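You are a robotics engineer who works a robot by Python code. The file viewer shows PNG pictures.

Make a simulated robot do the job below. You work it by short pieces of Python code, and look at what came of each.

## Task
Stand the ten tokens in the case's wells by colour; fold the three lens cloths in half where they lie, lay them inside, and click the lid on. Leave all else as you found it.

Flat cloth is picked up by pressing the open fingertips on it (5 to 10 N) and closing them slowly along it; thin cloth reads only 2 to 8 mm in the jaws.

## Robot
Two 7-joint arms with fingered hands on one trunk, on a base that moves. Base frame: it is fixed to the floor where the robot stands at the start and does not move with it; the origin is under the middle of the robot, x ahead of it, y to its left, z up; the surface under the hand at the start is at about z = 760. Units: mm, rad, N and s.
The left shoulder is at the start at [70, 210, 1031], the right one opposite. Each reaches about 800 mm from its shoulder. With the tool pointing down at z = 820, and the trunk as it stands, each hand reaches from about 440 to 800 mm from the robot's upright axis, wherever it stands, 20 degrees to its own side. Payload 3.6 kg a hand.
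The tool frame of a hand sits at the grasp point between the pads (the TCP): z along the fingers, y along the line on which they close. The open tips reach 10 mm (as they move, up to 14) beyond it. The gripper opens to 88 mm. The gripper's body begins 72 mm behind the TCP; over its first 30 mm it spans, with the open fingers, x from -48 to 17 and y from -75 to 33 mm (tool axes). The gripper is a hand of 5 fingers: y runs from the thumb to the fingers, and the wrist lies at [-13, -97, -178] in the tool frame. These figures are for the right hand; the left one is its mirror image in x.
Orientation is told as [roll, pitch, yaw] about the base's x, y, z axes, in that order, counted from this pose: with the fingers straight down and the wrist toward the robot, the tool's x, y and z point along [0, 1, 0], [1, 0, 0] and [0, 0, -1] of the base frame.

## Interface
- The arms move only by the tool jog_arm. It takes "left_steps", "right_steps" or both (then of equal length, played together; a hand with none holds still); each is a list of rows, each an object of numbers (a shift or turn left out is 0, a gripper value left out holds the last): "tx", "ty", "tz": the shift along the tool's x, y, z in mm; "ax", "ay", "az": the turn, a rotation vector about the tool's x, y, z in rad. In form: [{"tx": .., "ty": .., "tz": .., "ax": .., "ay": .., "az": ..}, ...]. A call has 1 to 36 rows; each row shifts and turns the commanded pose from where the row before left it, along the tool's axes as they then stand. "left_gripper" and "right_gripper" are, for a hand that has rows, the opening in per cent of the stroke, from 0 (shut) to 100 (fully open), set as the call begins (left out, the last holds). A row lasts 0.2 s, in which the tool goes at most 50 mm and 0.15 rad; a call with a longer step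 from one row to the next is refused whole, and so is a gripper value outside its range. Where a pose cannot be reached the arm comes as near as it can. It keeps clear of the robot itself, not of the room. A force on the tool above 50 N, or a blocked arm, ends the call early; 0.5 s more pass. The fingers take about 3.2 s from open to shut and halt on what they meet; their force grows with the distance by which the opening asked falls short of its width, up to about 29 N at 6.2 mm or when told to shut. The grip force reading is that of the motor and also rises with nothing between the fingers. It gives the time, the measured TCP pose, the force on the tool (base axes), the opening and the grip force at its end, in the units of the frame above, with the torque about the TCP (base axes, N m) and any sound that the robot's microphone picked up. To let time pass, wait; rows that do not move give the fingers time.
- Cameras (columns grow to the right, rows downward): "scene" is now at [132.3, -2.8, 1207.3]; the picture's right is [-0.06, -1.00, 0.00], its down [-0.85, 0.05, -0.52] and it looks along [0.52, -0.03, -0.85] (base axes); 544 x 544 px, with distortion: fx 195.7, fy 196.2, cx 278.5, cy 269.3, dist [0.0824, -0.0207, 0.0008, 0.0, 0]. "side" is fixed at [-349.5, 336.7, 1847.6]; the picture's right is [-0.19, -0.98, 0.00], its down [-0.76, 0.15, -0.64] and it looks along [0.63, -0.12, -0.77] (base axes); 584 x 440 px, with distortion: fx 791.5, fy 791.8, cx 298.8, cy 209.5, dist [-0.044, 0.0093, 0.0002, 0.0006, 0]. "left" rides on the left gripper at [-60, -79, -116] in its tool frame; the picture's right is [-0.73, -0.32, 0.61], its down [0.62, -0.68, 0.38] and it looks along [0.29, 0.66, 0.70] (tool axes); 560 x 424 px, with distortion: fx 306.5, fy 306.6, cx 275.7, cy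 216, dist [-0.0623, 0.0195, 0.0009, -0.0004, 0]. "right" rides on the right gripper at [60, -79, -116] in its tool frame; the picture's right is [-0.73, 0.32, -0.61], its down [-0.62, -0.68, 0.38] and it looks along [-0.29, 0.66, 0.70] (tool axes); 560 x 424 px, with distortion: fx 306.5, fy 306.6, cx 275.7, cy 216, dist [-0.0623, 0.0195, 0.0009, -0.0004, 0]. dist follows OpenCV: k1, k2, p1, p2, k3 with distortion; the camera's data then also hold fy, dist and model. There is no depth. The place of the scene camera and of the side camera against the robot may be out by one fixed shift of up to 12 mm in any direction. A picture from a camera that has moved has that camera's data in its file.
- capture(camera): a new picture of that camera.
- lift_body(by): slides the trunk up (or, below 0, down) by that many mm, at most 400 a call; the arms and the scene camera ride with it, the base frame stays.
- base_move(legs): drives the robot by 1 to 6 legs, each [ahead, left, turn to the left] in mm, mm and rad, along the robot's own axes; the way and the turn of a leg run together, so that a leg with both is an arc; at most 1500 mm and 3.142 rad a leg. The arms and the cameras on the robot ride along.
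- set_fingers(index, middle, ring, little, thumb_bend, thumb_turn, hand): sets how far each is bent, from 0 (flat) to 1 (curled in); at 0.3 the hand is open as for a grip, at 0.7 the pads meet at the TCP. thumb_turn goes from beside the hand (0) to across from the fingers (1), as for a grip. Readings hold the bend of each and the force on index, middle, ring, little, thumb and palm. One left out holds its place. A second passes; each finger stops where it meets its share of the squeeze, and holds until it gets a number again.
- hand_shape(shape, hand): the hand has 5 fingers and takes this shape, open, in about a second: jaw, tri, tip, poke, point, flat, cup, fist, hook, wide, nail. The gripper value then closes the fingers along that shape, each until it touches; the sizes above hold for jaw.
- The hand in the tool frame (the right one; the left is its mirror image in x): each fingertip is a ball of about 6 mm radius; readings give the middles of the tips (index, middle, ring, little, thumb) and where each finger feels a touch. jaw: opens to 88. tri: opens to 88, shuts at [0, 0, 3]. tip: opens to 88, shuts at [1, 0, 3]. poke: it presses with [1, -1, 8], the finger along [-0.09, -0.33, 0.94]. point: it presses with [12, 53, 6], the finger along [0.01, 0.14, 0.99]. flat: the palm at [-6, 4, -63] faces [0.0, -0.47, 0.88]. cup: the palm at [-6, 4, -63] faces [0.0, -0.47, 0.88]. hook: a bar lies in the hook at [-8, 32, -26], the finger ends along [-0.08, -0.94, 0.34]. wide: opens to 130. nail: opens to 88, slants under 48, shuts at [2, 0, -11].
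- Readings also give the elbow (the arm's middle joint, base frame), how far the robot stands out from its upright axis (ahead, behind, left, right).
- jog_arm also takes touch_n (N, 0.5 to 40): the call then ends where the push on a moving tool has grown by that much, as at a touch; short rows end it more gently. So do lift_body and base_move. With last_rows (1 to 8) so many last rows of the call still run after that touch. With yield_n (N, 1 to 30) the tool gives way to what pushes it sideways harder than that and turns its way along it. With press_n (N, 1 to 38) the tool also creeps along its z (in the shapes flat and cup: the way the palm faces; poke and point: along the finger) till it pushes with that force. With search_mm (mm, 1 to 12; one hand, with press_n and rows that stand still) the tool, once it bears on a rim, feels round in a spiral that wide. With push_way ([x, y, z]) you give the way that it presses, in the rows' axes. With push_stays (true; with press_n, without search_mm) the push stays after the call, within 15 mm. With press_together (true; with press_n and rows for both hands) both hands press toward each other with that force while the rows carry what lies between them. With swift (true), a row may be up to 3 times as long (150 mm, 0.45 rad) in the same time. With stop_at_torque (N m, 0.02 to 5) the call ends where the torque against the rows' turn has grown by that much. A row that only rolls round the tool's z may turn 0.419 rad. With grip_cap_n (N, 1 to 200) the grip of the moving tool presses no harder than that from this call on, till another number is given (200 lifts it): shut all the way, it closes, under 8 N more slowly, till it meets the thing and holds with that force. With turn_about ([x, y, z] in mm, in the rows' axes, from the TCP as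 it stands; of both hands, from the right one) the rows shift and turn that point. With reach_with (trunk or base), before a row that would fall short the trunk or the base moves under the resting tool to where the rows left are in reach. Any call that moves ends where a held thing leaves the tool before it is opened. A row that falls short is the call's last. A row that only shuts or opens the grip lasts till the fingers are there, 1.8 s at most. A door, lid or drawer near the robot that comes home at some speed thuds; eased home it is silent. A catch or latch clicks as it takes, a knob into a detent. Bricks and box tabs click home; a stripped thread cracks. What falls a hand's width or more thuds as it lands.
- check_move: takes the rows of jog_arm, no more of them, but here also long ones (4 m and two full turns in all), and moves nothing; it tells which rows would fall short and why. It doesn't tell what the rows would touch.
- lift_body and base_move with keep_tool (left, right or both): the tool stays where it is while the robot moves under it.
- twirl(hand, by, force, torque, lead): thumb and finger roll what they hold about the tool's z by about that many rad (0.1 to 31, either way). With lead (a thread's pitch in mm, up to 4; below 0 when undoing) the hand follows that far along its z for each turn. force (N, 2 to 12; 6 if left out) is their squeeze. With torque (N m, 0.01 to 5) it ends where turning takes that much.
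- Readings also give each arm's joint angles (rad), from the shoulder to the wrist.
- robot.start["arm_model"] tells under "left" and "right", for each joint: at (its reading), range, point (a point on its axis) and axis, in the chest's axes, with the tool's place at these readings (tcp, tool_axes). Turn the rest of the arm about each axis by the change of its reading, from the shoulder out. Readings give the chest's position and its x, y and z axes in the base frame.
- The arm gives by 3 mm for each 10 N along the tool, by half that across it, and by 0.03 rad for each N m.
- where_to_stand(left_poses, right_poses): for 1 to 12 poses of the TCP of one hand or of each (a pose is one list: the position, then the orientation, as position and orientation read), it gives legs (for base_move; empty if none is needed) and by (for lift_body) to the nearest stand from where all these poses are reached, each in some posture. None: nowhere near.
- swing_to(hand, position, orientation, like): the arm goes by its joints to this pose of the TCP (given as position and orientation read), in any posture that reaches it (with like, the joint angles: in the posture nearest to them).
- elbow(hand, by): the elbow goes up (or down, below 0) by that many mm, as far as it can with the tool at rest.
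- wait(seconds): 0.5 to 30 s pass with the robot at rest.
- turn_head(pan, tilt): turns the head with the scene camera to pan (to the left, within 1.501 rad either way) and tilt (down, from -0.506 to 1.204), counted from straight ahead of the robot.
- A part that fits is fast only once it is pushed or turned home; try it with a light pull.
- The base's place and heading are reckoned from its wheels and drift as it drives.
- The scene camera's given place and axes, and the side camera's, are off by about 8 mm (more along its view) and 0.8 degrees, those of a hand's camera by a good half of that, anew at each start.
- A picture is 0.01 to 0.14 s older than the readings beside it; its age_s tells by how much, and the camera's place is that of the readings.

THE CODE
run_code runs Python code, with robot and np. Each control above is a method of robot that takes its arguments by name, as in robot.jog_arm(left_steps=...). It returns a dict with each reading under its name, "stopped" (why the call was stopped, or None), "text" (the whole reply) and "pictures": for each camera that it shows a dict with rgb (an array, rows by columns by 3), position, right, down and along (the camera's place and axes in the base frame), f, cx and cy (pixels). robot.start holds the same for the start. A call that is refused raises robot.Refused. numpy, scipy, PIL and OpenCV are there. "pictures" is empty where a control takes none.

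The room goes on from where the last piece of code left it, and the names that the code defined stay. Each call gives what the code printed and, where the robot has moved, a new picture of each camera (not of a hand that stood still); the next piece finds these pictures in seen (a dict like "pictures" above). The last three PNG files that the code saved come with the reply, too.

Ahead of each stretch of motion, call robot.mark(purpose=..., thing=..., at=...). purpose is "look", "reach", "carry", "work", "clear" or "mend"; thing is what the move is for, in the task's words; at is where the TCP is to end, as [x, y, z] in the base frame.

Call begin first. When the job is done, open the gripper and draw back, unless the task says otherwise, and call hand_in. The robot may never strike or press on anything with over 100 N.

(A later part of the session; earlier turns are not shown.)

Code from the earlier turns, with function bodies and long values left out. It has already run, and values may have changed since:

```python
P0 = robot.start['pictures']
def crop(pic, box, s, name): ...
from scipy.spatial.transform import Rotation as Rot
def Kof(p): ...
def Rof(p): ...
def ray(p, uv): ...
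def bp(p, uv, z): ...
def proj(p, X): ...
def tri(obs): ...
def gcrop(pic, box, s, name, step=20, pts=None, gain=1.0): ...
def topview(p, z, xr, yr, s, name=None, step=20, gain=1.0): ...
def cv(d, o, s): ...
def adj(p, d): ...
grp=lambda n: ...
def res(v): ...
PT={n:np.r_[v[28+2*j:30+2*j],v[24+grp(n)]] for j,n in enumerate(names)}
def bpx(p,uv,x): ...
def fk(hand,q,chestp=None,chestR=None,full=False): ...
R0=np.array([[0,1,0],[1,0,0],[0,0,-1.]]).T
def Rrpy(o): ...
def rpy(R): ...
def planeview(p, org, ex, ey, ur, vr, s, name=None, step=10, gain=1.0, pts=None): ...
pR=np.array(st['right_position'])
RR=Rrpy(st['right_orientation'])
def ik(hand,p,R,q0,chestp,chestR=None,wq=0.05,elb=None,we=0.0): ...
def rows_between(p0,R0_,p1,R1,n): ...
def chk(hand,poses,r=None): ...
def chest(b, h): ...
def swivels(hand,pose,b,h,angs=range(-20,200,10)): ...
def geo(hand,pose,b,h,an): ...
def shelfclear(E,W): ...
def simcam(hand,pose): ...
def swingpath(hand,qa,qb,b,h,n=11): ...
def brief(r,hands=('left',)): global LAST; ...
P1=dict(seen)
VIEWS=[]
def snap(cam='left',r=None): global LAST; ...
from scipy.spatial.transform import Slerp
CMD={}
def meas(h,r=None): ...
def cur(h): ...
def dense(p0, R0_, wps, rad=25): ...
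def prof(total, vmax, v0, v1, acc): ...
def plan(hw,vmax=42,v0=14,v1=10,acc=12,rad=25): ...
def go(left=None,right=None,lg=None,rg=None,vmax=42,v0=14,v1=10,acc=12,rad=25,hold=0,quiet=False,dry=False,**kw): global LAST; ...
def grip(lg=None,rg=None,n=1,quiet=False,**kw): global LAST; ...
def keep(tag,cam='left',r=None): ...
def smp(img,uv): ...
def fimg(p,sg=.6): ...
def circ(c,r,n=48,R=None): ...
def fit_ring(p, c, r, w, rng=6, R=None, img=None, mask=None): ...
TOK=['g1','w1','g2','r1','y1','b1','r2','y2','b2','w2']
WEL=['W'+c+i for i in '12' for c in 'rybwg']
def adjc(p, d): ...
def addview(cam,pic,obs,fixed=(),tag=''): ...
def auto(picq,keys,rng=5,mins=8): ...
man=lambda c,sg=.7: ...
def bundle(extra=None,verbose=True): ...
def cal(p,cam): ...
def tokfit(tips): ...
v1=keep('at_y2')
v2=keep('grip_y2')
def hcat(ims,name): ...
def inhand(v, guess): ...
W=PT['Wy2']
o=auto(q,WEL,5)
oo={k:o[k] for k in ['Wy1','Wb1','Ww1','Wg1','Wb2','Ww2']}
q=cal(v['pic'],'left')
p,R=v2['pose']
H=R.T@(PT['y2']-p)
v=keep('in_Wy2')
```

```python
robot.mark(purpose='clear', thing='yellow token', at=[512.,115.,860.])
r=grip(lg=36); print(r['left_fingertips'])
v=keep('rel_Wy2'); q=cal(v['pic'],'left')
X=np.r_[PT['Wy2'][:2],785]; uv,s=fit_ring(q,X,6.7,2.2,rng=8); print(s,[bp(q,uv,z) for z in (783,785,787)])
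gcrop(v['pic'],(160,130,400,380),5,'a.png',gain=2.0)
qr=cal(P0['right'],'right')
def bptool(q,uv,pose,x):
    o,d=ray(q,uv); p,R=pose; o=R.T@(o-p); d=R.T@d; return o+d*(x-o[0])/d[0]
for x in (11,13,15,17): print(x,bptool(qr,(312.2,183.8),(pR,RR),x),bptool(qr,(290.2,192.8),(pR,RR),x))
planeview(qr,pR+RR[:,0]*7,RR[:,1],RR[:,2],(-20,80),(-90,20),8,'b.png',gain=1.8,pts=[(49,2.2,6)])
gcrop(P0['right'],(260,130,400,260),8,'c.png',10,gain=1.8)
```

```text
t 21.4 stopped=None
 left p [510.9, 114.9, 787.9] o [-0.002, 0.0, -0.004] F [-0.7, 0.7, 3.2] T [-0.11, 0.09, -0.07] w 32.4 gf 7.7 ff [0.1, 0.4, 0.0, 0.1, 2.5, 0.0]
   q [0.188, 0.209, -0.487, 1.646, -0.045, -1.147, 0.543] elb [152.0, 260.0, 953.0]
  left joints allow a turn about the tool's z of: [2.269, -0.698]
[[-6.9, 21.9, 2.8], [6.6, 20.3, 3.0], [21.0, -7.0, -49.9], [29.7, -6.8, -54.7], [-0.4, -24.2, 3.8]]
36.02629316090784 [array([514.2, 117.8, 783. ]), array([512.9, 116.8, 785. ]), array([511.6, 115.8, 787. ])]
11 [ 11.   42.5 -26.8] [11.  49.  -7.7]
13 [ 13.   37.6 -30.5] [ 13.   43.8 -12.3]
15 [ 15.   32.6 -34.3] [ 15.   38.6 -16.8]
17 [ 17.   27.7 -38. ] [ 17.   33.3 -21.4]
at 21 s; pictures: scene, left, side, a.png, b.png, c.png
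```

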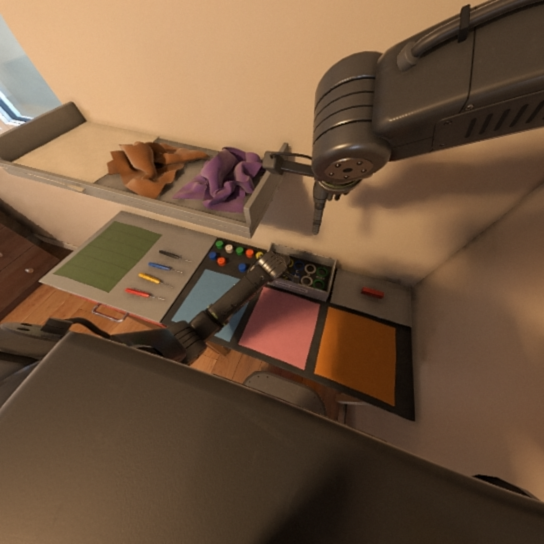

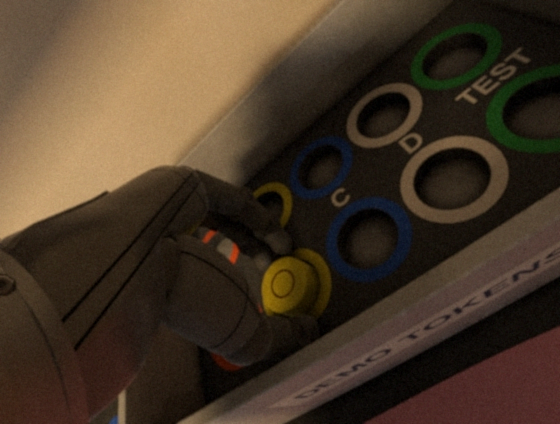

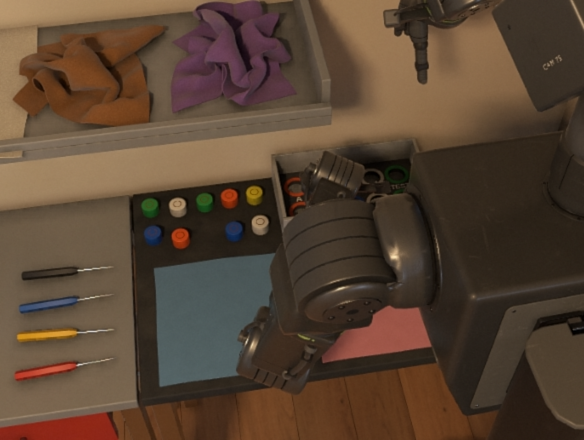

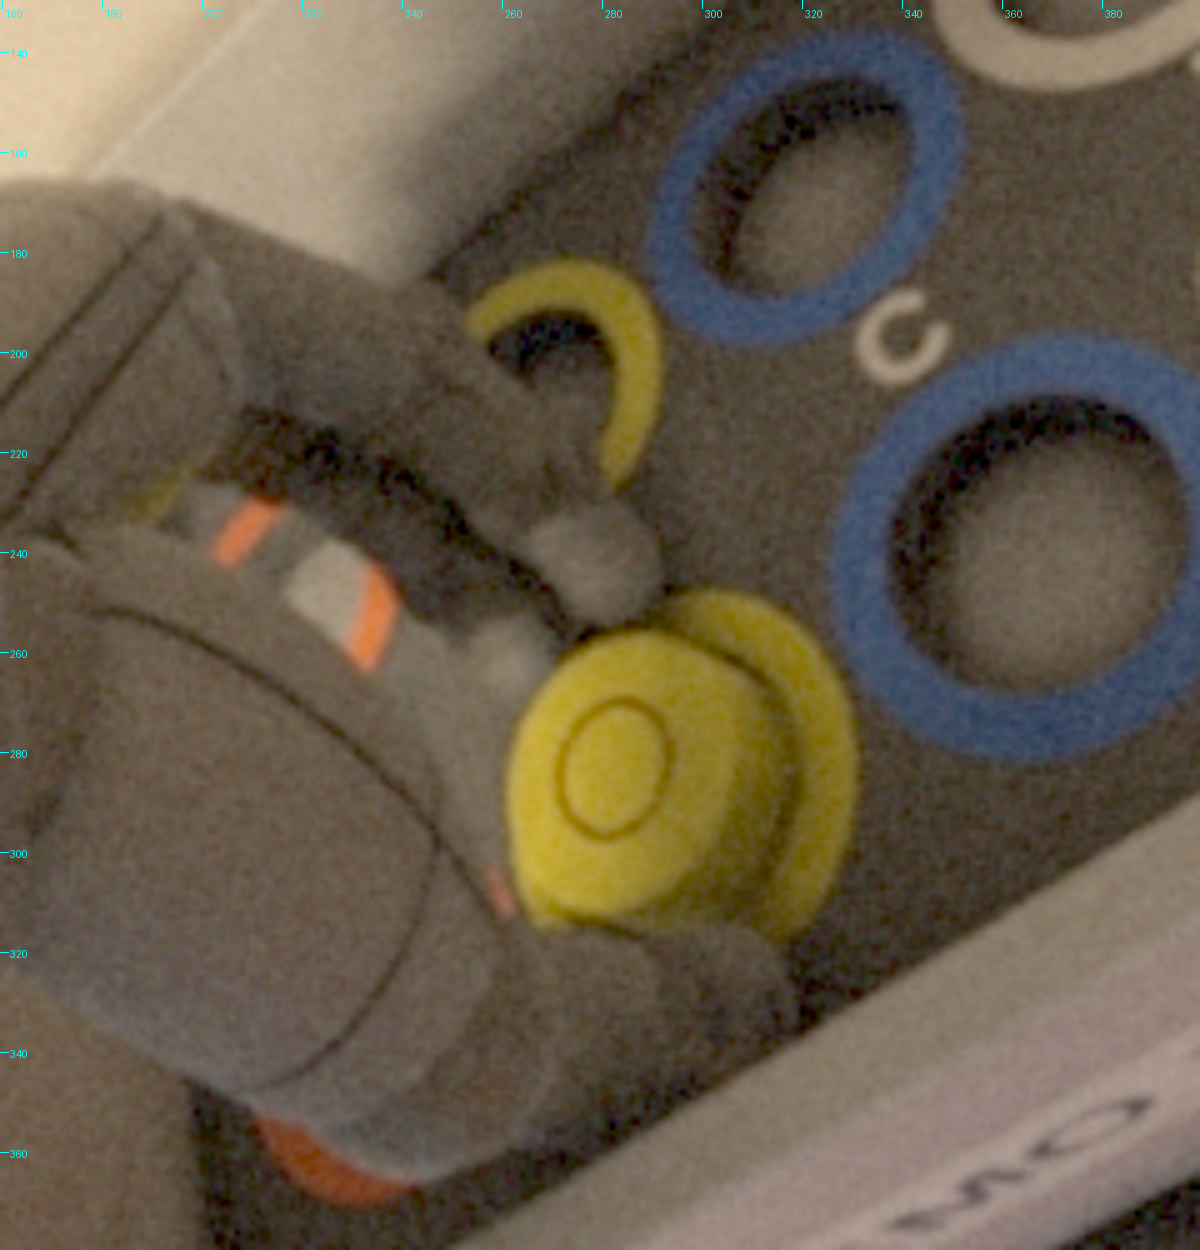

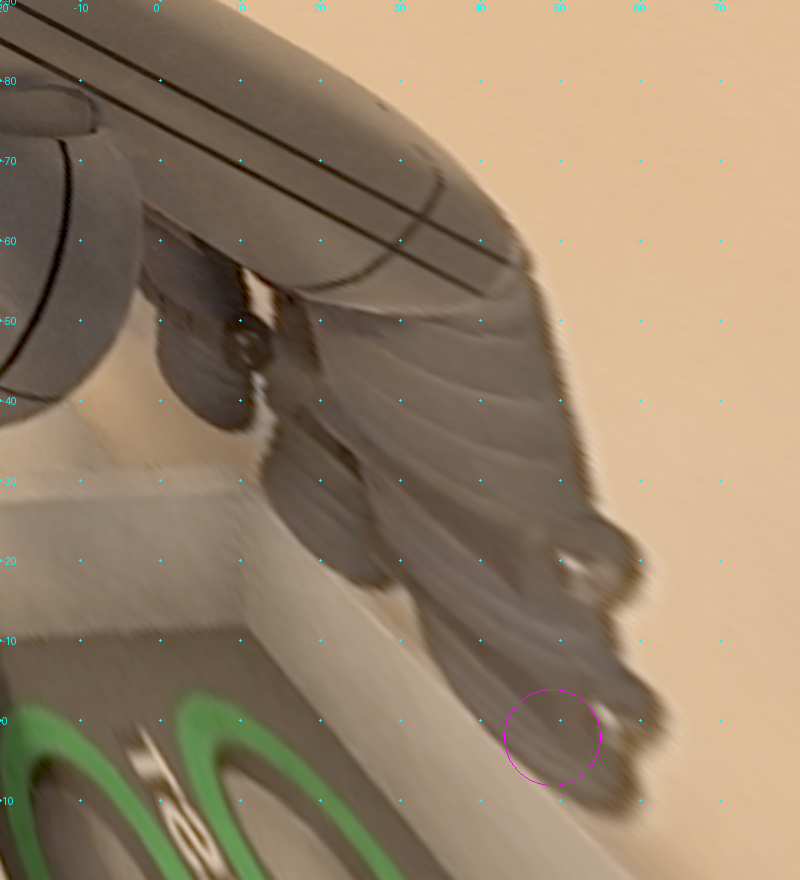

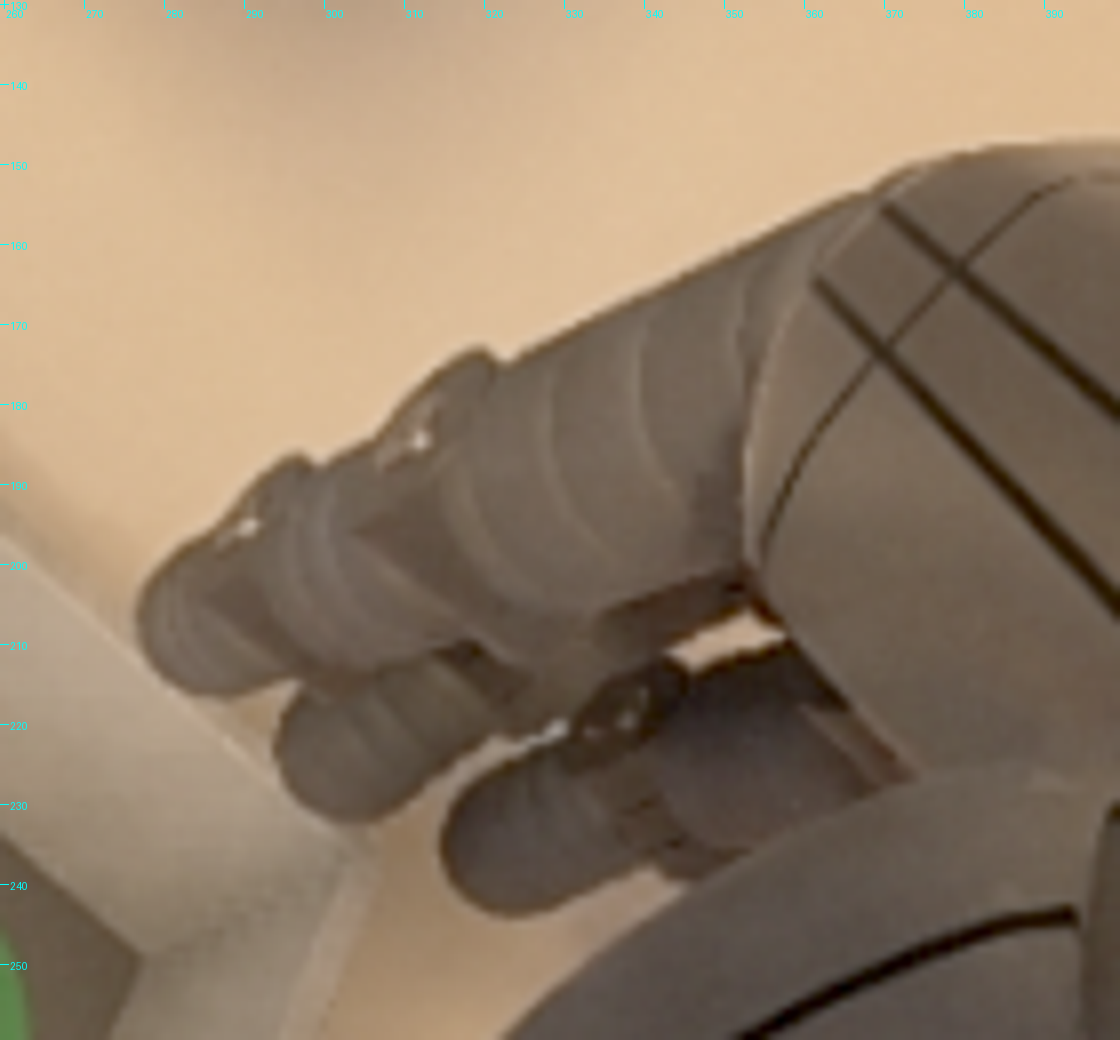

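```python
pg,Rg=v2['pose']; cg=pg+Rg@np.array([-1.0,-1.2,0])
EX=lambda P,z:[(P['y2'][0]-cg[0])/.7,(P['y2'][1]-cg[1])/.7,(z[1]-778.2)/.6]
bundle(EX)
q1=cal(P1['right'],'right'); zr=PT['cTBL'][2]; zf=PT['Wy1'][2]
topview(q1,zr,(440,630),(-80,215),5,'a.png',10,1.6)
topview(q1,zf,(440,630),(-80,215),5,'b.png',10,1.6)
```

```text
left P0 rms 0.23 fixed [] dv [-0.  0. -0.]
left start rms 0.14 fixed [ 0.2  0.7 -0.1  0.8 -1.  -3. ] dv [ 0.2 -0.2  0. ]
left pre_y2 rms 0.47 fixed [ 0.1 -0.3  0.2  0.5  0.5 -0.1] dv [-0.   0.2  0.3]
right P0 rms 0.24 fixed [ 0.4  0.5 -0.  -1.4 -0.8  0.6  3.  -5.6] dv [ 0.  -0.1 -0. ]
right P1 rms 0.14 fixed [] dv [0.  0.  0.1]
scene  rms 0.17 fixed [] dv [ 0.  0. -0.]
side  rms 0.18 fixed [] dv [ 0. -0.  0.]
left at_y2 rms 0.07 fixed [] dv [ 0.  -0.  -0.2]
left over_Wy2 rms 0.13 fixed [] dv [-0.2 -0.1 -0.1]
cost 22.2 335 z [780.6 777.9 824.6 761.2]
left [-2.3 -4.9 -6.9] [-0.   0.1 -0.3]
scene [ 8.3  1.8 -7.5] [0.1 0.  0.3]
side [ 2.9 -0.1  4.6] [-0.1 -0.1 -0.1]
right [ 2.6 -2.5 10.8] [-0.   0.2 -0.1]
{'Wb1': [567.6, 67.2], 'Wb2': [509.6, 69.0], 'Wg1': [565.1, -24.9], 'Wg2': [506.7, -23.3], 'Wr1': [570.0, 158.8], 'Wr2': [512.3, 160.5], 'Ww1': [566.1, 21.1], 'Ww2': [508.0, 22.8], 'Wy1': [568.9, 113.0], 'Wy2': [510.9, 114.5], 'b1': [514.6, 420.4], 'b2': [496.7, 282.2], 'bFL': [453.2, 425.5], 'bFR': [444.4, 205.8], 'cBFL': [461.6, 200.4], 'cBFR': [453.9, -61.3], 'cTBL': [612.5, 195.8], 'cTBR': [605.9, -65.0], 'cTFL': [467.1, 201.3], 'cTFR': [456.8, -61.1], 'g1': [577.1, 420.3], 'g2': [571.1, 324.5], 'oFL': [438.2, -74.3], 'pFL': [445.5, 176.3], 'pFR': [437.6, -43.8], 'r1': [572.7, 280.0], 'r2': [499.8, 374.2], 'w1': [569.2, 372.4], 'w2': [502.1, 235.6], 'y1': [570.6, 235.0], 'y2': [482.1, 328.9]}
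at 21 s; pictures: a.png, b.png
```

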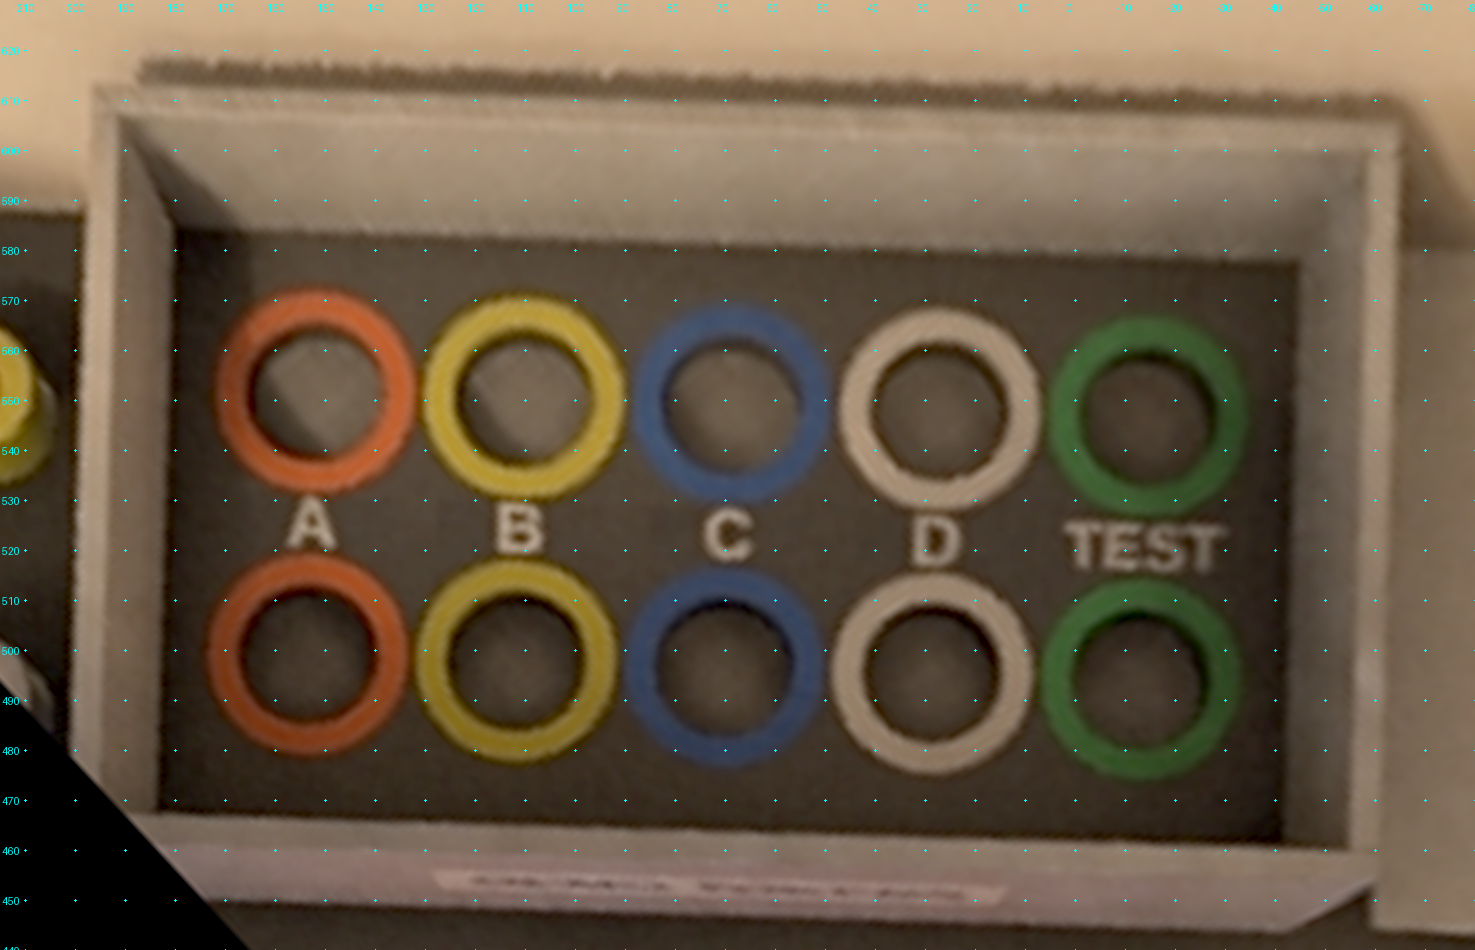

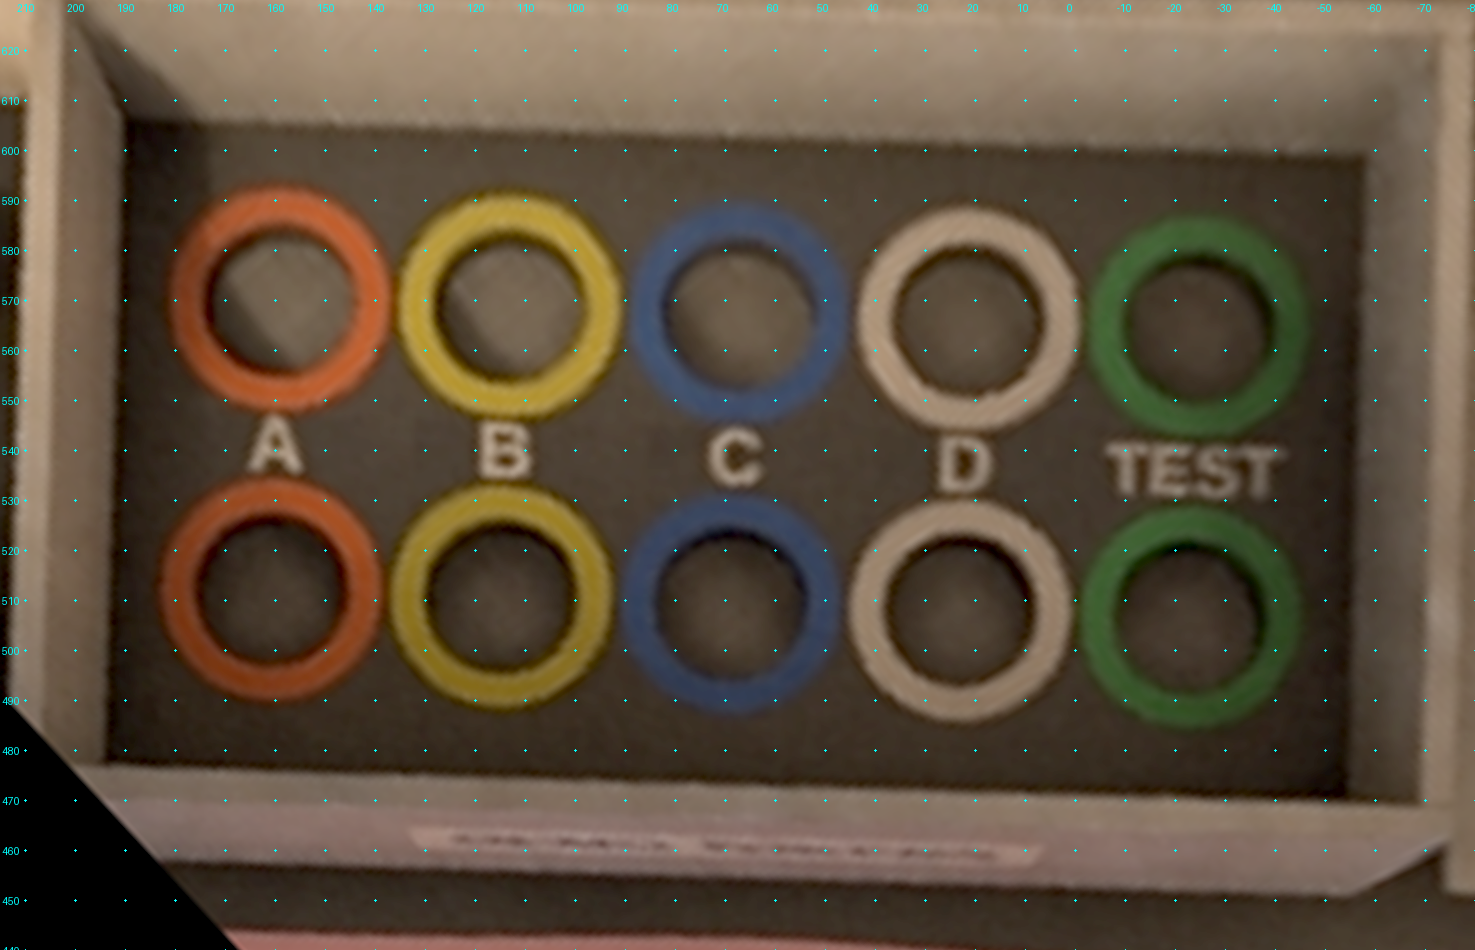

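```python
CC=np.array([533.1,68.2]); CY=-0.028; ZT=761.3; ZF=778.0; ZR=825.5; ZTOK=780.8
RC=Rot.from_euler('z',CY).as_matrix()
def chain(mcp,tip):
    mcp=np.array(mcp,float);tip=np.array(tip,float); d=np.linalg.norm(tip-mcp)
    a=np.linspace(0,2,200); z=33.4+19.2*np.exp(1j*a)+15.4*np.exp(1.7j*a); i=np.argmin(abs(abs(z)-d)); 
    u=(tip-mcp)/d; w=np.cross([1.,0,0],u); w/=np.linalg.norm(w)  # flexion side
    f=lambda c:(lambda e:mcp+e.real*u+e.imag*w)(c*np.exp(-1j*np.angle(z[i])))
    return [mcp,f(33.4+0j),f(33.4+19.2*np.exp(1j*a[i])),tip]
def handmodel(half,shape='tri',hand='left'):
    # half: y of the tips' middles ; left hand, mirrored for the right
    S=[]
    def add(pts,rs):
        for i in range(len(pts)-1):
            for t in np.linspace(0,1,7): S.append([*(np.array(pts[i])*(1-t)+np.array(pts[i+1])*t),rs[i]*(1-t)+rs[i+1]*t])
    rs=[10,7.3,6.6,6]
    if shape=='tri':
        add(chain((-8,22,-60),(-7.5,half-2,3.5)),rs); add(chain((7.5,23.8,-59),(7.5,half-2.5,3.5)),rs)
        add(chain((23,21,-61),(20.5,-6.6,-50)),rs); add(chain((38,17,-63),(29.5,-6,-55)),rs)
    else:
        add(chain((-8,22,-60),(-5,half,3)),rs); add(chain((7.5,23.8,-59),(9,half,3)),rs)
        add(chain((23,21,-61),(23,half,0)),rs); add(chain((38,17,-63),(36,half,-12)),rs)
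    add([(0,-half-2,2.5),(0,-half*.85-7,-14),(-1,-half*.45-17,-38),(-3,-25,-58)],[6.8,8,11,19])
    for x in (-3,10,23,34): add([(x,18,-66),(x*.7+3,-25,-95),(x*.4+8,-60,-130)],[14,17,22])
    add([(12.6,-64,-134),(12.6,-97,-178)],[33,52]); add([(-60,-79,-116),(-20,-75,-135)],[20,12])
    S=np.array(S)
    if hand=='right': S[:,0]*=-1
    return S
def boxd(P,lo,hi):
    d=np.maximum(np.maximum(np.array(lo)-P,P-np.array(hi)),0); return np.linalg.norm(d,axis=1)
def clear(p,R,S,toks=()):
    P=S[:,:3]@R.T+p; Q=(P-np.r_[CC,0])@RC; r=S[:,3]
    o=dict(back=boxd(Q,(70,-131,ZT),(76,131,ZR)),front=boxd(Q,(-76,-131,ZT),(-70,131,ZR)),left=boxd(Q,(-76,125,ZT),(76,131,ZR)),right=boxd(Q,(-76,-131,ZT),(76,-125,ZR)),wall=79.5-Q[:,0],rwall=Q[:,1]+398)
    ins=(abs(Q[:,0])<70)&(abs(Q[:,1])<125); o['floor']=P[:,2]-np.where(ins,ZF,ZT)
    if len(toks):
        o['tok']=np.min([np.hypot(np.maximum(np.hypot(P[:,0]-t[0],P[:,1]-t[1])-14,0),np.maximum(P[:,2]-t[2],0)) for t in toks],0)
    return {k:round(float((d-r).min()),1) for k,d in o.items() if (d-r).min()<15}
def ori(yaw,lean,side=0):
    # yaw about the upright, then the top leans toward the robot (lean) and to the right (side); degrees
    R=Rot.from_euler('x',side,degrees=True).as_matrix()@Rot.from_euler('y',-lean,degrees=True).as_matrix()@Rot.from_euler('z',yaw,degrees=True).as_matrix()@R0
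    return R
Sg=handmodel(18.2); So=handmodel(22); Sp=handmodel(28)
def gpose(X,R,depth=3.2):
    # TCP so that the tips' circle centre is on the token axis and the highest tip is depth below its top
    T=np.array([[-7.7,16,3.7],[7.6,15.3,3.7],[0,-20.3,2.5]])@R.T; c=R@np.array([-.5,-1.4,3.1])
    return np.array([X[0]-c[0],X[1]-c[1],X[2]-depth-T[:,2].max()]),np.round(depth+T[:,2].max()-T[:,2],1)
for w in ['Wr2','Ww2','Wg2','Wr1','Wy1','Wg1']:
    print(w)
    for a in [(0,0,0),(0,4,0),(0,10,0),(-20,10,0),(-40,0,0),(-45,8,0),(-55,8,0),(-55,12,0),(-30,10,-4)]:
        R=ori(*a); p,dp=gpose(np.r_[PT[w][:2],ZF+19.5-6],R)
        print('   ',a,dp,clear(p,R,So,[np.r_[PT[k][:2],788.5] for k in WEL if k!=w]))
```

```text
Wr2
    (0, 0, 0) [4.4 4.4 3.2] {'front': 10.2, 'left': -6.6, 'floor': 3.3, 'tok': 12.0}
    (0, 4, 0) [3.2 3.2 4.5] {'front': 6.6, 'left': -6.5, 'floor': 1.9, 'tok': 13.7}
    (0, 10, 0) [3.2 3.3 8.3] {'front': 0.1, 'left': -6.4, 'floor': -2.3}
    (-20, 10, 0) [4.  3.2 8.3] {'front': 0.7, 'left': -1.4, 'floor': -2.2, 'tok': 13.3}
    (-40, 0, 0) [4.4 4.4 3.2] {'front': 14.6, 'left': 2.7, 'floor': 3.3, 'tok': 9.6}
    (-45, 8, 0) [4.6 3.2 6.3] {'front': 7.5, 'left': 4.1, 'floor': 0.1, 'tok': 7.5}
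    (-55, 8, 0) [4.9 3.2 5.7] {'front': 10.3, 'left': 1.7, 'floor': 0.7, 'tok': 4.2}
    (-55, 12, 0) [5.7 3.2 7.6] {'front': 5.5, 'left': 1.1, 'floor': -1.3, 'tok': 3.7}
    (-30, 10, -4) [3.5 3.2 8.8] {'front': 1.4, 'left': -2.9, 'floor': -2.8, 'tok': 13.7}
Ww2
    (0, 0, 0) [4.4 4.4 3.2] {'front': 9.7, 'floor': 3.3, 'tok': 12.3}
    (0, 4, 0) [3.2 3.2 4.5] {'front': 6.1, 'floor': 1.9, 'tok': 14.1}
    (0, 10, 0) [3.2 3.3 8.3] {'front': -0.3, 'floor': -2.3}
    (-20, 10, 0) [4.  3.2 8.3] {'front': 0.3, 'floor': -2.2, 'tok': 13.7}
    (-40, 0, 0) [4.4 4.4 3.2] {'front': 14.1, 'floor': 3.3, 'tok': 9.5}
    (-45, 8, 0) [4.6 3.2 6.3] {'front': 7.1, 'floor': 0.1, 'tok': 7.5}
    (-55, 8, 0) [4.9 3.2 5.7] {'front': 9.9, 'floor': 0.7, 'tok': 4.2}
    (-55, 12, 0) [5.7 3.2 7.6] {'front': 5.1, 'floor': -1.3, 'tok': 3.8}
    (-30, 10, -4) [3.5 3.2 8.8] {'front': 1.0, 'floor': -2.8, 'tok': 13.7}
Wg2
    (0, 0, 0) [4.4 4.4 3.2] {'front': 9.7, 'floor': 3.3, 'tok': 12.4}
    (0, 4, 0) [3.2 3.2 4.5] {'front': 6.2, 'floor': 1.9, 'tok': 14.2}
    (0, 10, 0) [3.2 3.3 8.3] {'front': -0.3, 'right': 14.6, 'floor': -2.3}
    (-20, 10, 0) [4.  3.2 8.3] {'front': 0.3, 'right': 7.8, 'floor': -2.2, 'tok': 13.8}
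    (-40, 0, 0) [4.4 4.4 3.2] {'front': 14.2, 'right': -1.2, 'floor': 3.3, 'tok': 14.4}
    (-45, 8, 0) [4.6 3.2 6.3] {'front': 7.1, 'right': -3.1, 'floor': 0.1, 'tok': 13.3}
    (-55, 8, 0) [4.9 3.2 5.7] {'front': 9.9, 'right': -6.1, 'floor': 0.7, 'tok': 9.6}
    (-55, 12, 0) [5.7 3.2 7.6] {'front': 5.2, 'right': -6.1, 'floor': -1.3, 'tok': 9.6}
    (-30, 10, -4) [3.5 3.2 8.8] {'front': 1.0, 'right': 5.4, 'floor': -2.8, 'tok': 14.8}
Wr1
    (0, 0, 0) [4.4 4.4 3.2] {'back': -6.8, 'left': -6.4, 'wall': 2.7, 'floor': 3.3, 'tok': 14.0}
    (0, 4, 0) [3.2 3.2 4.5] {'back': -4.6, 'left': -6.4, 'wall': 4.9, 'floor': 1.9, 'tok': 13.3}
    (0, 10, 0) [3.2 3.3 8.3] {'back': -1.0, 'left': -6.4, 'wall': 8.5, 'floor': -2.3, 'tok': 11.3}
    (-20, 10, 0) [4.  3.2 8.3] {'back': -2.0, 'left': -1.2, 'wall': 7.5, 'floor': -2.2, 'tok': 13.4}
    (-40, 0, 0) [4.4 4.4 3.2] {'back': -4.4, 'left': 2.8, 'wall': -5.5, 'floor': 3.3, 'tok': 9.3}
    (-45, 8, 0) [4.6 3.2 6.3] {'back': 1.6, 'left': 4.2, 'wall': 3.3, 'floor': 0.1, 'tok': 7.2}
    (-55, 8, 0) [4.9 3.2 5.7] {'back': 1.2, 'left': 1.8, 'wall': 1.8, 'floor': 0.7, 'tok': 3.9}
    (-55, 12, 0) [5.7 3.2 7.6] {'back': 4.0, 'left': 1.2, 'wall': 7.1, 'floor': -1.3, 'tok': 3.5}
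    (-30, 10, -4) [3.5 3.2 8.8] {'back': -0.8, 'left': -2.8, 'wall': 8.7, 'floor': -2.8, 'tok': 13.4}
Wy1
    (0, 0, 0) [4.4 4.4 3.2] {'back': -7.0, 'wall': 2.5, 'floor': 3.3, 'tok': 14.3}
    (0, 4, 0) [3.2 3.2 4.5] {'back': -4.8, 'wall': 4.7, 'floor': 1.9, 'tok': 13.6}
    (0, 10, 0) [3.2 3.3 8.3] {'back': -1.2, 'wall': 8.3, 'floor': -2.3, 'tok': 11.5}
    (-20, 10, 0) [4.  3.2 8.3] {'back': -2.1, 'wall': 7.4, 'floor': -2.2, 'tok': 13.7}
    (-40, 0, 0) [4.4 4.4 3.2] {'back': -4.5, 'wall': -5.6, 'floor': 3.3, 'tok': 9.2}
    (-45, 8, 0) [4.6 3.2 6.3] {'back': 1.5, 'wall': 3.2, 'floor': 0.1, 'tok': 7.1}
    (-55, 8, 0) [4.9 3.2 5.7] {'back': 1.1, 'wall': 1.7, 'floor': 0.7, 'tok': 3.9}
    (-55, 12, 0) [5.7 3.2 7.6] {'back': 3.8, 'wall': 6.9, 'floor': -1.3, 'tok': 3.4}
    (-30, 10, -4) [3.5 3.2 8.8] {'back': -0.9, 'wall': 8.6, 'floor': -2.8, 'tok': 13.3}
Wg1
    (0, 0, 0) [4.4 4.4 3.2] {'back': -7.0, 'wall': 2.5, 'floor': 3.3, 'tok': 14.6}
    (0, 4, 0) [3.2 3.2 4.5] {'back': -4.8, 'wall': 4.7, 'floor': 1.9, 'tok': 13.9}
    (0, 10, 0) [3.2 3.3 8.3] {'back': -1.2, 'right': 14.6, 'wall': 8.3, 'floor': -2.3, 'tok': 11.8}
    (-20, 10, 0) [4.  3.2 8.3] {'back': -2.1, 'right': 7.8, 'wall': 7.4, 'floor': -2.2, 'tok': 14.0}
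    (-40, 0, 0) [4.4 4.4 3.2] {'back': -4.6, 'right': -1.1, 'wall': -5.7, 'floor': 3.3}
    (-45, 8, 0) [4.6 3.2 6.3] {'back': 1.5, 'right': -3.1, 'wall': 3.1, 'floor': 0.1, 'tok': 13.2}
    (-55, 8, 0) [4.9 3.2 5.7] {'back': 1.0, 'right': -6.0, 'wall': 1.7, 'floor': 0.7, 'tok': 9.5}
    (-55, 12, 0) [5.7 3.2 7.6] {'back': 3.8, 'right': -6.1, 'wall': 6.9, 'floor': -1.3, 'tok': 9.5}
    (-30, 10, -4) [3.5 3.2 8.8] {'back': -0.9, 'right': 5.4, 'wall': 8.6, 'floor': -2.8}
at 21 s; pictures: none, as the robot has not moved
```

```python
for k in TOK: PT[k][2]=PT['y2'][2]
ZTOK=PT['y2'][2]; ZF=PT['Wy1'][2]
ONMAT=[k for k in TOK if k!='y2']; FILLED=['Wy2']
SAG=np.array([.7,.3,-1.2]); ZHI=860
def P6(p,R): return [*map(float,p),*map(float,rpy(R))]
def see_tokens(v,keys,rng=4):
    q=cal(v['pic'],'left'); img=fimg(q); out={}
    for k in keys:
        uv0=proj(q,PT[k])
        if not(15<uv0[0]<545 and 15<uv0[1]<410): continue
        uv,s=fit_ring(q,PT[k],6.7,2.2,rng=rng,img=img)
        if s>11: out[k]=(bp(q,uv,PT[k][2]),s,uv)
    return out
def pick(k,R,name,op=44,depth=3.6):
    global H,HR
    p0,R0_=cur('left'); g,dp=gpose(PT[k],R,depth); g=g+SAG
    print('pick',k,g,dp,clear(g-SAG,R,handmodel(op*.44+6),[PT[t] for t in ONMAT if t!=k]))
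    robot.mark(purpose='reach', thing=name, at=[float(x) for x in g])
    Rm=Slerp([0,1],Rot.from_matrix([R0_,R]))(.8).as_matrix()
    ym=min(g[1],262.); f=(ym-p0[1])/(g[1]-p0[1]); xm=p0[0]+f*(g[0]-p0[0])
    w=[P6([p0[0],p0[1],ZHI],R0_)]
    if g[1]>300: w+=[P6([xm,ym,ZHI],Rm),P6([g[0],g[1],812],R)]; rad=[22,40,16]
    else: w+=[P6([g[0],g[1],ZHI],R)]; rad=[22,25]
    r=go(left=w+[P6(g,R)],lg=op,rad=rad,v1=6,acc=11,quiet=True)
    if r['stopped']: return False
    v=keep('at_'+k); s=see_tokens(v,ONMAT)
    print(' seen',{t:((x[0]-PT[t])[:2].round(1).tolist(),round(x[1])) for t,x in s.items()},'track',g-meas('left')[0],'F',r['left_contact_force'],'elb',r['left_elbow'])
    if max(r['left_finger forces'])>1.2 or (k in s and np.linalg.norm(s[k][0]-PT[k])>3): brief(r); return False
    for t,x in s.items():
        if t==k or (x[1]>18 and np.linalg.norm(x[0]-PT[t])<2.5): PT[t]=x[0] if t==k else .5*(PT[t]+x[0])
    r=grip(lg=0,grip_cap_n=8,quiet=True); v=keep('grip_'+k); p,Rr=v['pose']
    H=Rr.T@(PT[k]-p); Hc,sc=inhand(v,H)
    print(' grip w',r['left_gripper_width'],r['left_finger forces'],'tipsfit',tokfit(r['left_fingertips']),'H',H,'cam',Hc,sc)
    if sc>11 and np.linalg.norm(Hc-H)<3: H=Hc
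    ONMAT.remove(k)
    return 17<r['left_gripper_width']<26 and r['left_finger forces'][4]>2
def see_wells(v,rng=4):
    q=cal(v['pic'],'left'); img=fimg(q); out={}
    for k in WEL:
        c=proj(q,circ(PT[k],22,16))
        if c.min()<0 or c[:,0].max()>559 or c[:,1].max()>423: continue
        uv,s=fit_ring(q,PT[k],18.75,4.5,rng=rng,img=img)
        if s>(14 if k[1]!='w' else 30): out[k]=(bp(q,uv,PT[k][2])-PT[k],s)
    return out
def over(wk,R,name):
    global H,CORR
    p0,R0_=cur('left'); top=np.r_[PT[wk][:2],ZF+19.4+7]; t=top-R@H+SAG*np.array([1,2,.3])
    robot.mark(purpose='carry', thing=name, at=[float(x) for x in t-[0,0,13]])
    ym=min(p0[1],262.); f=(p0[1]-ym)/(p0[1]-t[1]); xm=p0[0]+f*(t[0]-p0[0])
    if p0[1]>300: w=[P6([p0[0],p0[1],812],R0_),P6([xm,ym,ZHI],Slerp([0,1],Rot.from_matrix([R0_,R]))(.25).as_matrix())]; rad=[16,40,22]
    else: w=[P6([p0[0],p0[1],ZHI],R0_)]; rad=[25,22]
    r=go(left=w+[P6([t[0],t[1],ZHI],R),P6(t,R)],rad=rad,v1=6,acc=11,quiet=True)
    if r['stopped']: return False
    v=keep('over_'+wk); p,Rr=v['pose']; Hc,sc=inhand(v,H); s=see_wells(v)
    print(' over: H',H,'cam',Hc,sc,'wells',{k:(x[0][:2].round(1).tolist(),round(x[1])) for k,x in s.items()})
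    if sc>11 and np.linalg.norm(Hc-H)<3: H=Hc
    d=np.median([x[0] for x in s.values()],0) if len(s)>=2 else np.zeros(3)
    axis=Rr@HR if False else None
    CORR=(PT[wk]+d-(p+Rr@H))[:2]
    print(' corr',CORR,'F',r['left_contact_force'],r['left_finger forces'],'w',r['left_gripper_width'],'elb',r['left_elbow'],'q',r['left_joint angles'])
    return np.linalg.norm(CORR)<4 and r['left_gripper_width']>17 and (sc<=11 or np.linalg.norm(Hc-H)<3)
def insert(wk,depth=6):
    pc,Rc=cur('left'); p,Rr=meas('left'); zt=(p+Rr@H)[2]; dz=(ZF+19.4-depth)-zt-.8
    a=pc+np.r_[CORR+[.3,0],-3]; b=pc+np.r_[CORR+[.3,0],dz]
    r=go(left=[P6(a,Rc),P6(b,Rc)],vmax=5,v0=4,v1=3,rad=1.5,touch_n=3,quiet=True)
    p,Rr=meas('left'); T=p+Rr@H
    print(' in: token top',T,'off',(T-PT[wk])[:2],'depth %.1f'%(ZF+19.4-T[2]),'F',r['left_contact_force'],r['left_finger forces'],r['stopped'])
    return ZF+19.4-T[2]>2.5 and abs(r['left_contact_force'][2])<5
def release(wk,name,op=35):
    robot.mark(purpose='clear', thing=name, at=[float(x) for x in cur('left')[0]])
    r=grip(lg=op,quiet=True); v=keep('rel_'+wk); q=cal(v['pic'],'left')
    X=np.r_[PT[wk][:2],788.6]; uv,s=fit_ring(q,X,6.7,2.2,rng=7)
    print(' released: off',(bp(q,uv,X[2])-X)[:2],round(s),'F',r['left_contact_force'],r['left_finger forces'],r['left_gripper_width']); FILLED.append(wk)
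    return v
def shots(name,n=3,box=(200,170,400,370),s=2.6):
    hcat([gcrop(v['pic'],box,s,None,0,gain=1.9) for v in VIEWS[-n:]],name)
R_=ori(0,0)
ok=pick('w2',R_,'white token') and over('Ww2',R_,'white token') and insert('Ww2')
if ok: release('Ww2','white token')
shots('a.png')
```

```text
pick w2 [504.2 236.4 778.3] [4.8 4.8 3.6] {'floor': 8.7}
 seen {'r2': ([-0.2, 0.7], 32), 'w2': ([-0.2, 0.7], 34)} track [ 1.2  0.4 -0.7] F [0.5, 1.0, 0.3] elb [123.0, 328.0, 966.0]
 grip w 22.3 [4.0, 4.0, 0.0, 0.1, 7.7, 0.0] tipsfit (array([-0.5, -0.9]), np.float64(18.93176518935378)) H [ 0.1 -1.7 -1.3] cam [ 0.4  0.2 -1.3] 29
 over: H [ 0.4  0.2 -1.3] cam [-0.1  0.1 -1.3] 40 wells {'Wg1': ([-0.4, 0.1], 19), 'Wy2': ([-1.4, 0.6], 15), 'Wg2': ([-0.2, 0.3], 20)}
 corr [-1.1  1.3] F [0.6, 0.5, 0.4] [4.2, 3.7, 0.0, 0.0, 7.6, 0.1] w 22.0 elb [169.0, 198.0, 954.0] q [0.248, 0.014, -0.599, 1.567, -0.22, -1.232, 0.639]
 in: token top [508.2  23.8 791.1] off [0.3 1. ] depth 6.2 F [0.9, -0.1, 0.6] [4.2, 3.6, 0.1, 0.0, 7.6, 0.0] None
 released: off [0.1 1.4] 44 F [0.7, 0.1, 0.6] [0.0, 0.1, 0.1, 0.1, 0.1, 0.1] 29.2
at 32 s; pictures: scene, left, side, a.png
```

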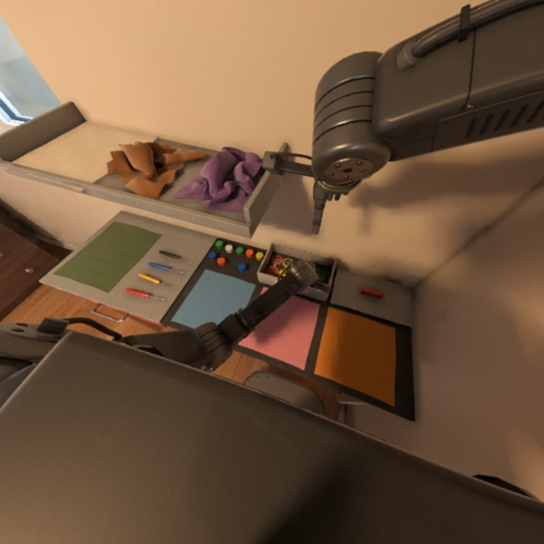

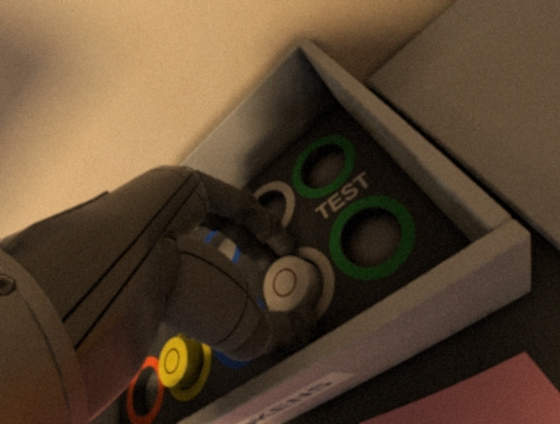

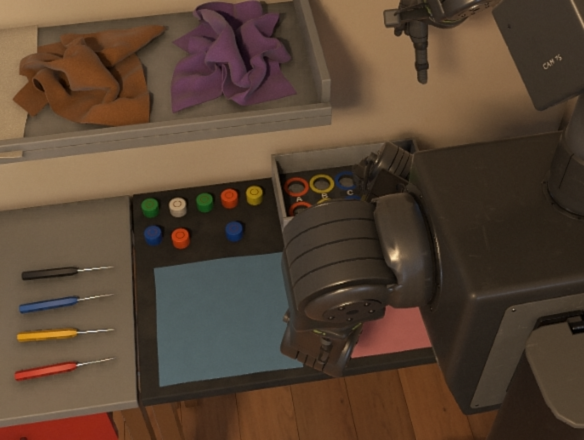

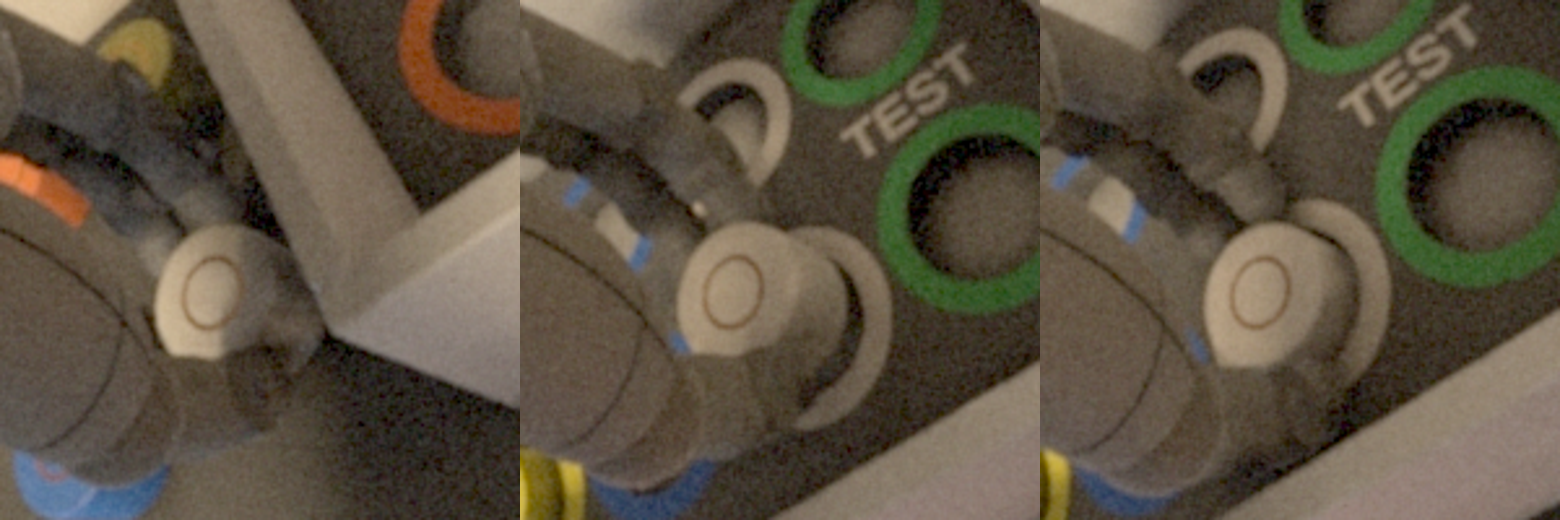

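```python
def gpose(X,R,depth=3.2):
    T=np.array([[-7.7,16,3.7],[7.6,15.3,3.7],[0,-20.3,2.5]])@R.T; c=R@np.array([.2,0,3.1])
    return np.array([X[0]-c[0],X[1]-c[1],X[2]-depth-T[:,2].max()]),np.round(depth+T[:,2].max()-T[:,2],1)
def insert(wk,depth=6):
    pc,Rc=cur('left'); p,Rr=meas('left'); zt=(p+Rr@H)[2]; dz=(ZF+19.4-depth)-zt-.8
    a=pc+np.r_[CORR+[.2,-.4],-3]; b=pc+np.r_[CORR+[.2,-.4],dz]
    r=go(left=[P6(a,Rc),P6(b,Rc)],vmax=5,v0=4,v1=3,rad=1.5,touch_n=3,quiet=True)
    p,Rr=meas('left'); T=p+Rr@H
    print(' in: token top',T,'off',(T-PT[wk])[:2],'depth %.1f'%(ZF+19.4-T[2]),'F',r['left_contact_force'],r['left_finger forces'],r['stopped'])
    return ZF+19.4-T[2]>2.5 and np.linalg.norm(r['left_contact_force'])<5
R_=ori(0,0)
ok=pick('b2',R_,'blue token') and over('Wb2',R_,'blue token') and insert('Wb2')
if ok: release('Wb2','blue token')
shots('a.png')
if ok:
    ok=pick('r2',ori(-15,0),'red token') and over('Wr2',ori(-42,0),'red token')
    shots('b.png')
```

```text
pick b2 [497.4 282.3 778.3] [4.8 4.8 3.6] {'floor': 8.7}
 seen {'r2': ([0.4, 0.7], 39), 'b2': ([0.6, 0.4], 28)} track [ 0.5 -0.3 -0.9] F [0.2, 0.1, 0.1] elb [113.0, 357.0, 978.0]
 grip w 22.0 [4.0, 4.2, 0.1, 0.1, 8.2, 0.0] tipsfit (array([0.9, 0.7]), np.float64(18.25432230185883)) H [ 0.2  0.3 -1.3] cam [ 1.   1.6 -1.3] 25
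 over: H [ 1.   1.6 -1.3] cam [ 1.1  1.7 -1.3] 25 wells {'Ww1': ([-0.4, 0.0], 81), 'Wg1': ([-0.6, 0.1], 22), 'Wr2': ([-0.8, 0.2], 40), 'Wg2': ([-0.8, 0.1], 24)}
 corr [-1.5  0.2] F [0.6, 0.3, 0.2] [4.0, 4.1, 0.0, 0.0, 8.2, 0.0] w 22.0 elb [181.0, 262.0, 963.0] q [0.3, 0.232, -0.702, 1.646, -0.058, -1.234, 0.747]
 in: token top [508.9  69.  790.9] off [-0.6 -0. ] depth 6.4 F [0.3, 0.5, 0.1] [3.8, 4.2, 0.0, 0.0, 7.9, 0.0] None
 released: off [-1.1  1. ] 22 F [0.4, 0.3, 0.3] [0.1, 0.0, 0.1, 0.0, 0.0, 0.0] 28.4
pick r2 [500.5 375.  778.3] [4.8 4.8 3.6] {'floor': 8.7}
 seen {'g2': ([0.0, 0.2], 22), 'r1': ([-0.6, 0.3], 27), 'y1': ([0.1, 0.3], 43)} track [ 1. -1. -1.] F [0.4, 0.0, -0.1] elb [128.0, 435.0, 1043.0]
 grip w 21.2 [3.6, 2.3, 0.0, 0.1, 6.0, 0.0] tipsfit (array([-2.9,  1.3]), np.float64(17.85423355793619)) H [-0.7  0.1 -1.4] cam [-1.8  1.5 -1.4] 7
 over: H [-0.7  0.1 -1.4] cam [-1.5  1.2 -1.4] 18 wells {'Wy1': ([-0.3, 0.4], 33), 'Wb1': ([-0.5, 0.7], 38), 'Ww1': ([-0.4, 0.8], 104), 'Wg1': ([-0.5, 1.1], 19), 'Wg2': ([0.2, 1.3], 14)}
 corr [-1.   1.5] F [0.4, 0.5, 0.6] [3.8, 2.6, 0.0, 0.1, 5.9, 0.1] w 19.8 elb [189.0, 370.0, 1010.0] q [0.382, 0.606, -0.668, 1.592, 0.833, -0.922, -0.229]
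at 50 s; pictures: scene, left, side, a.png, b.png
```

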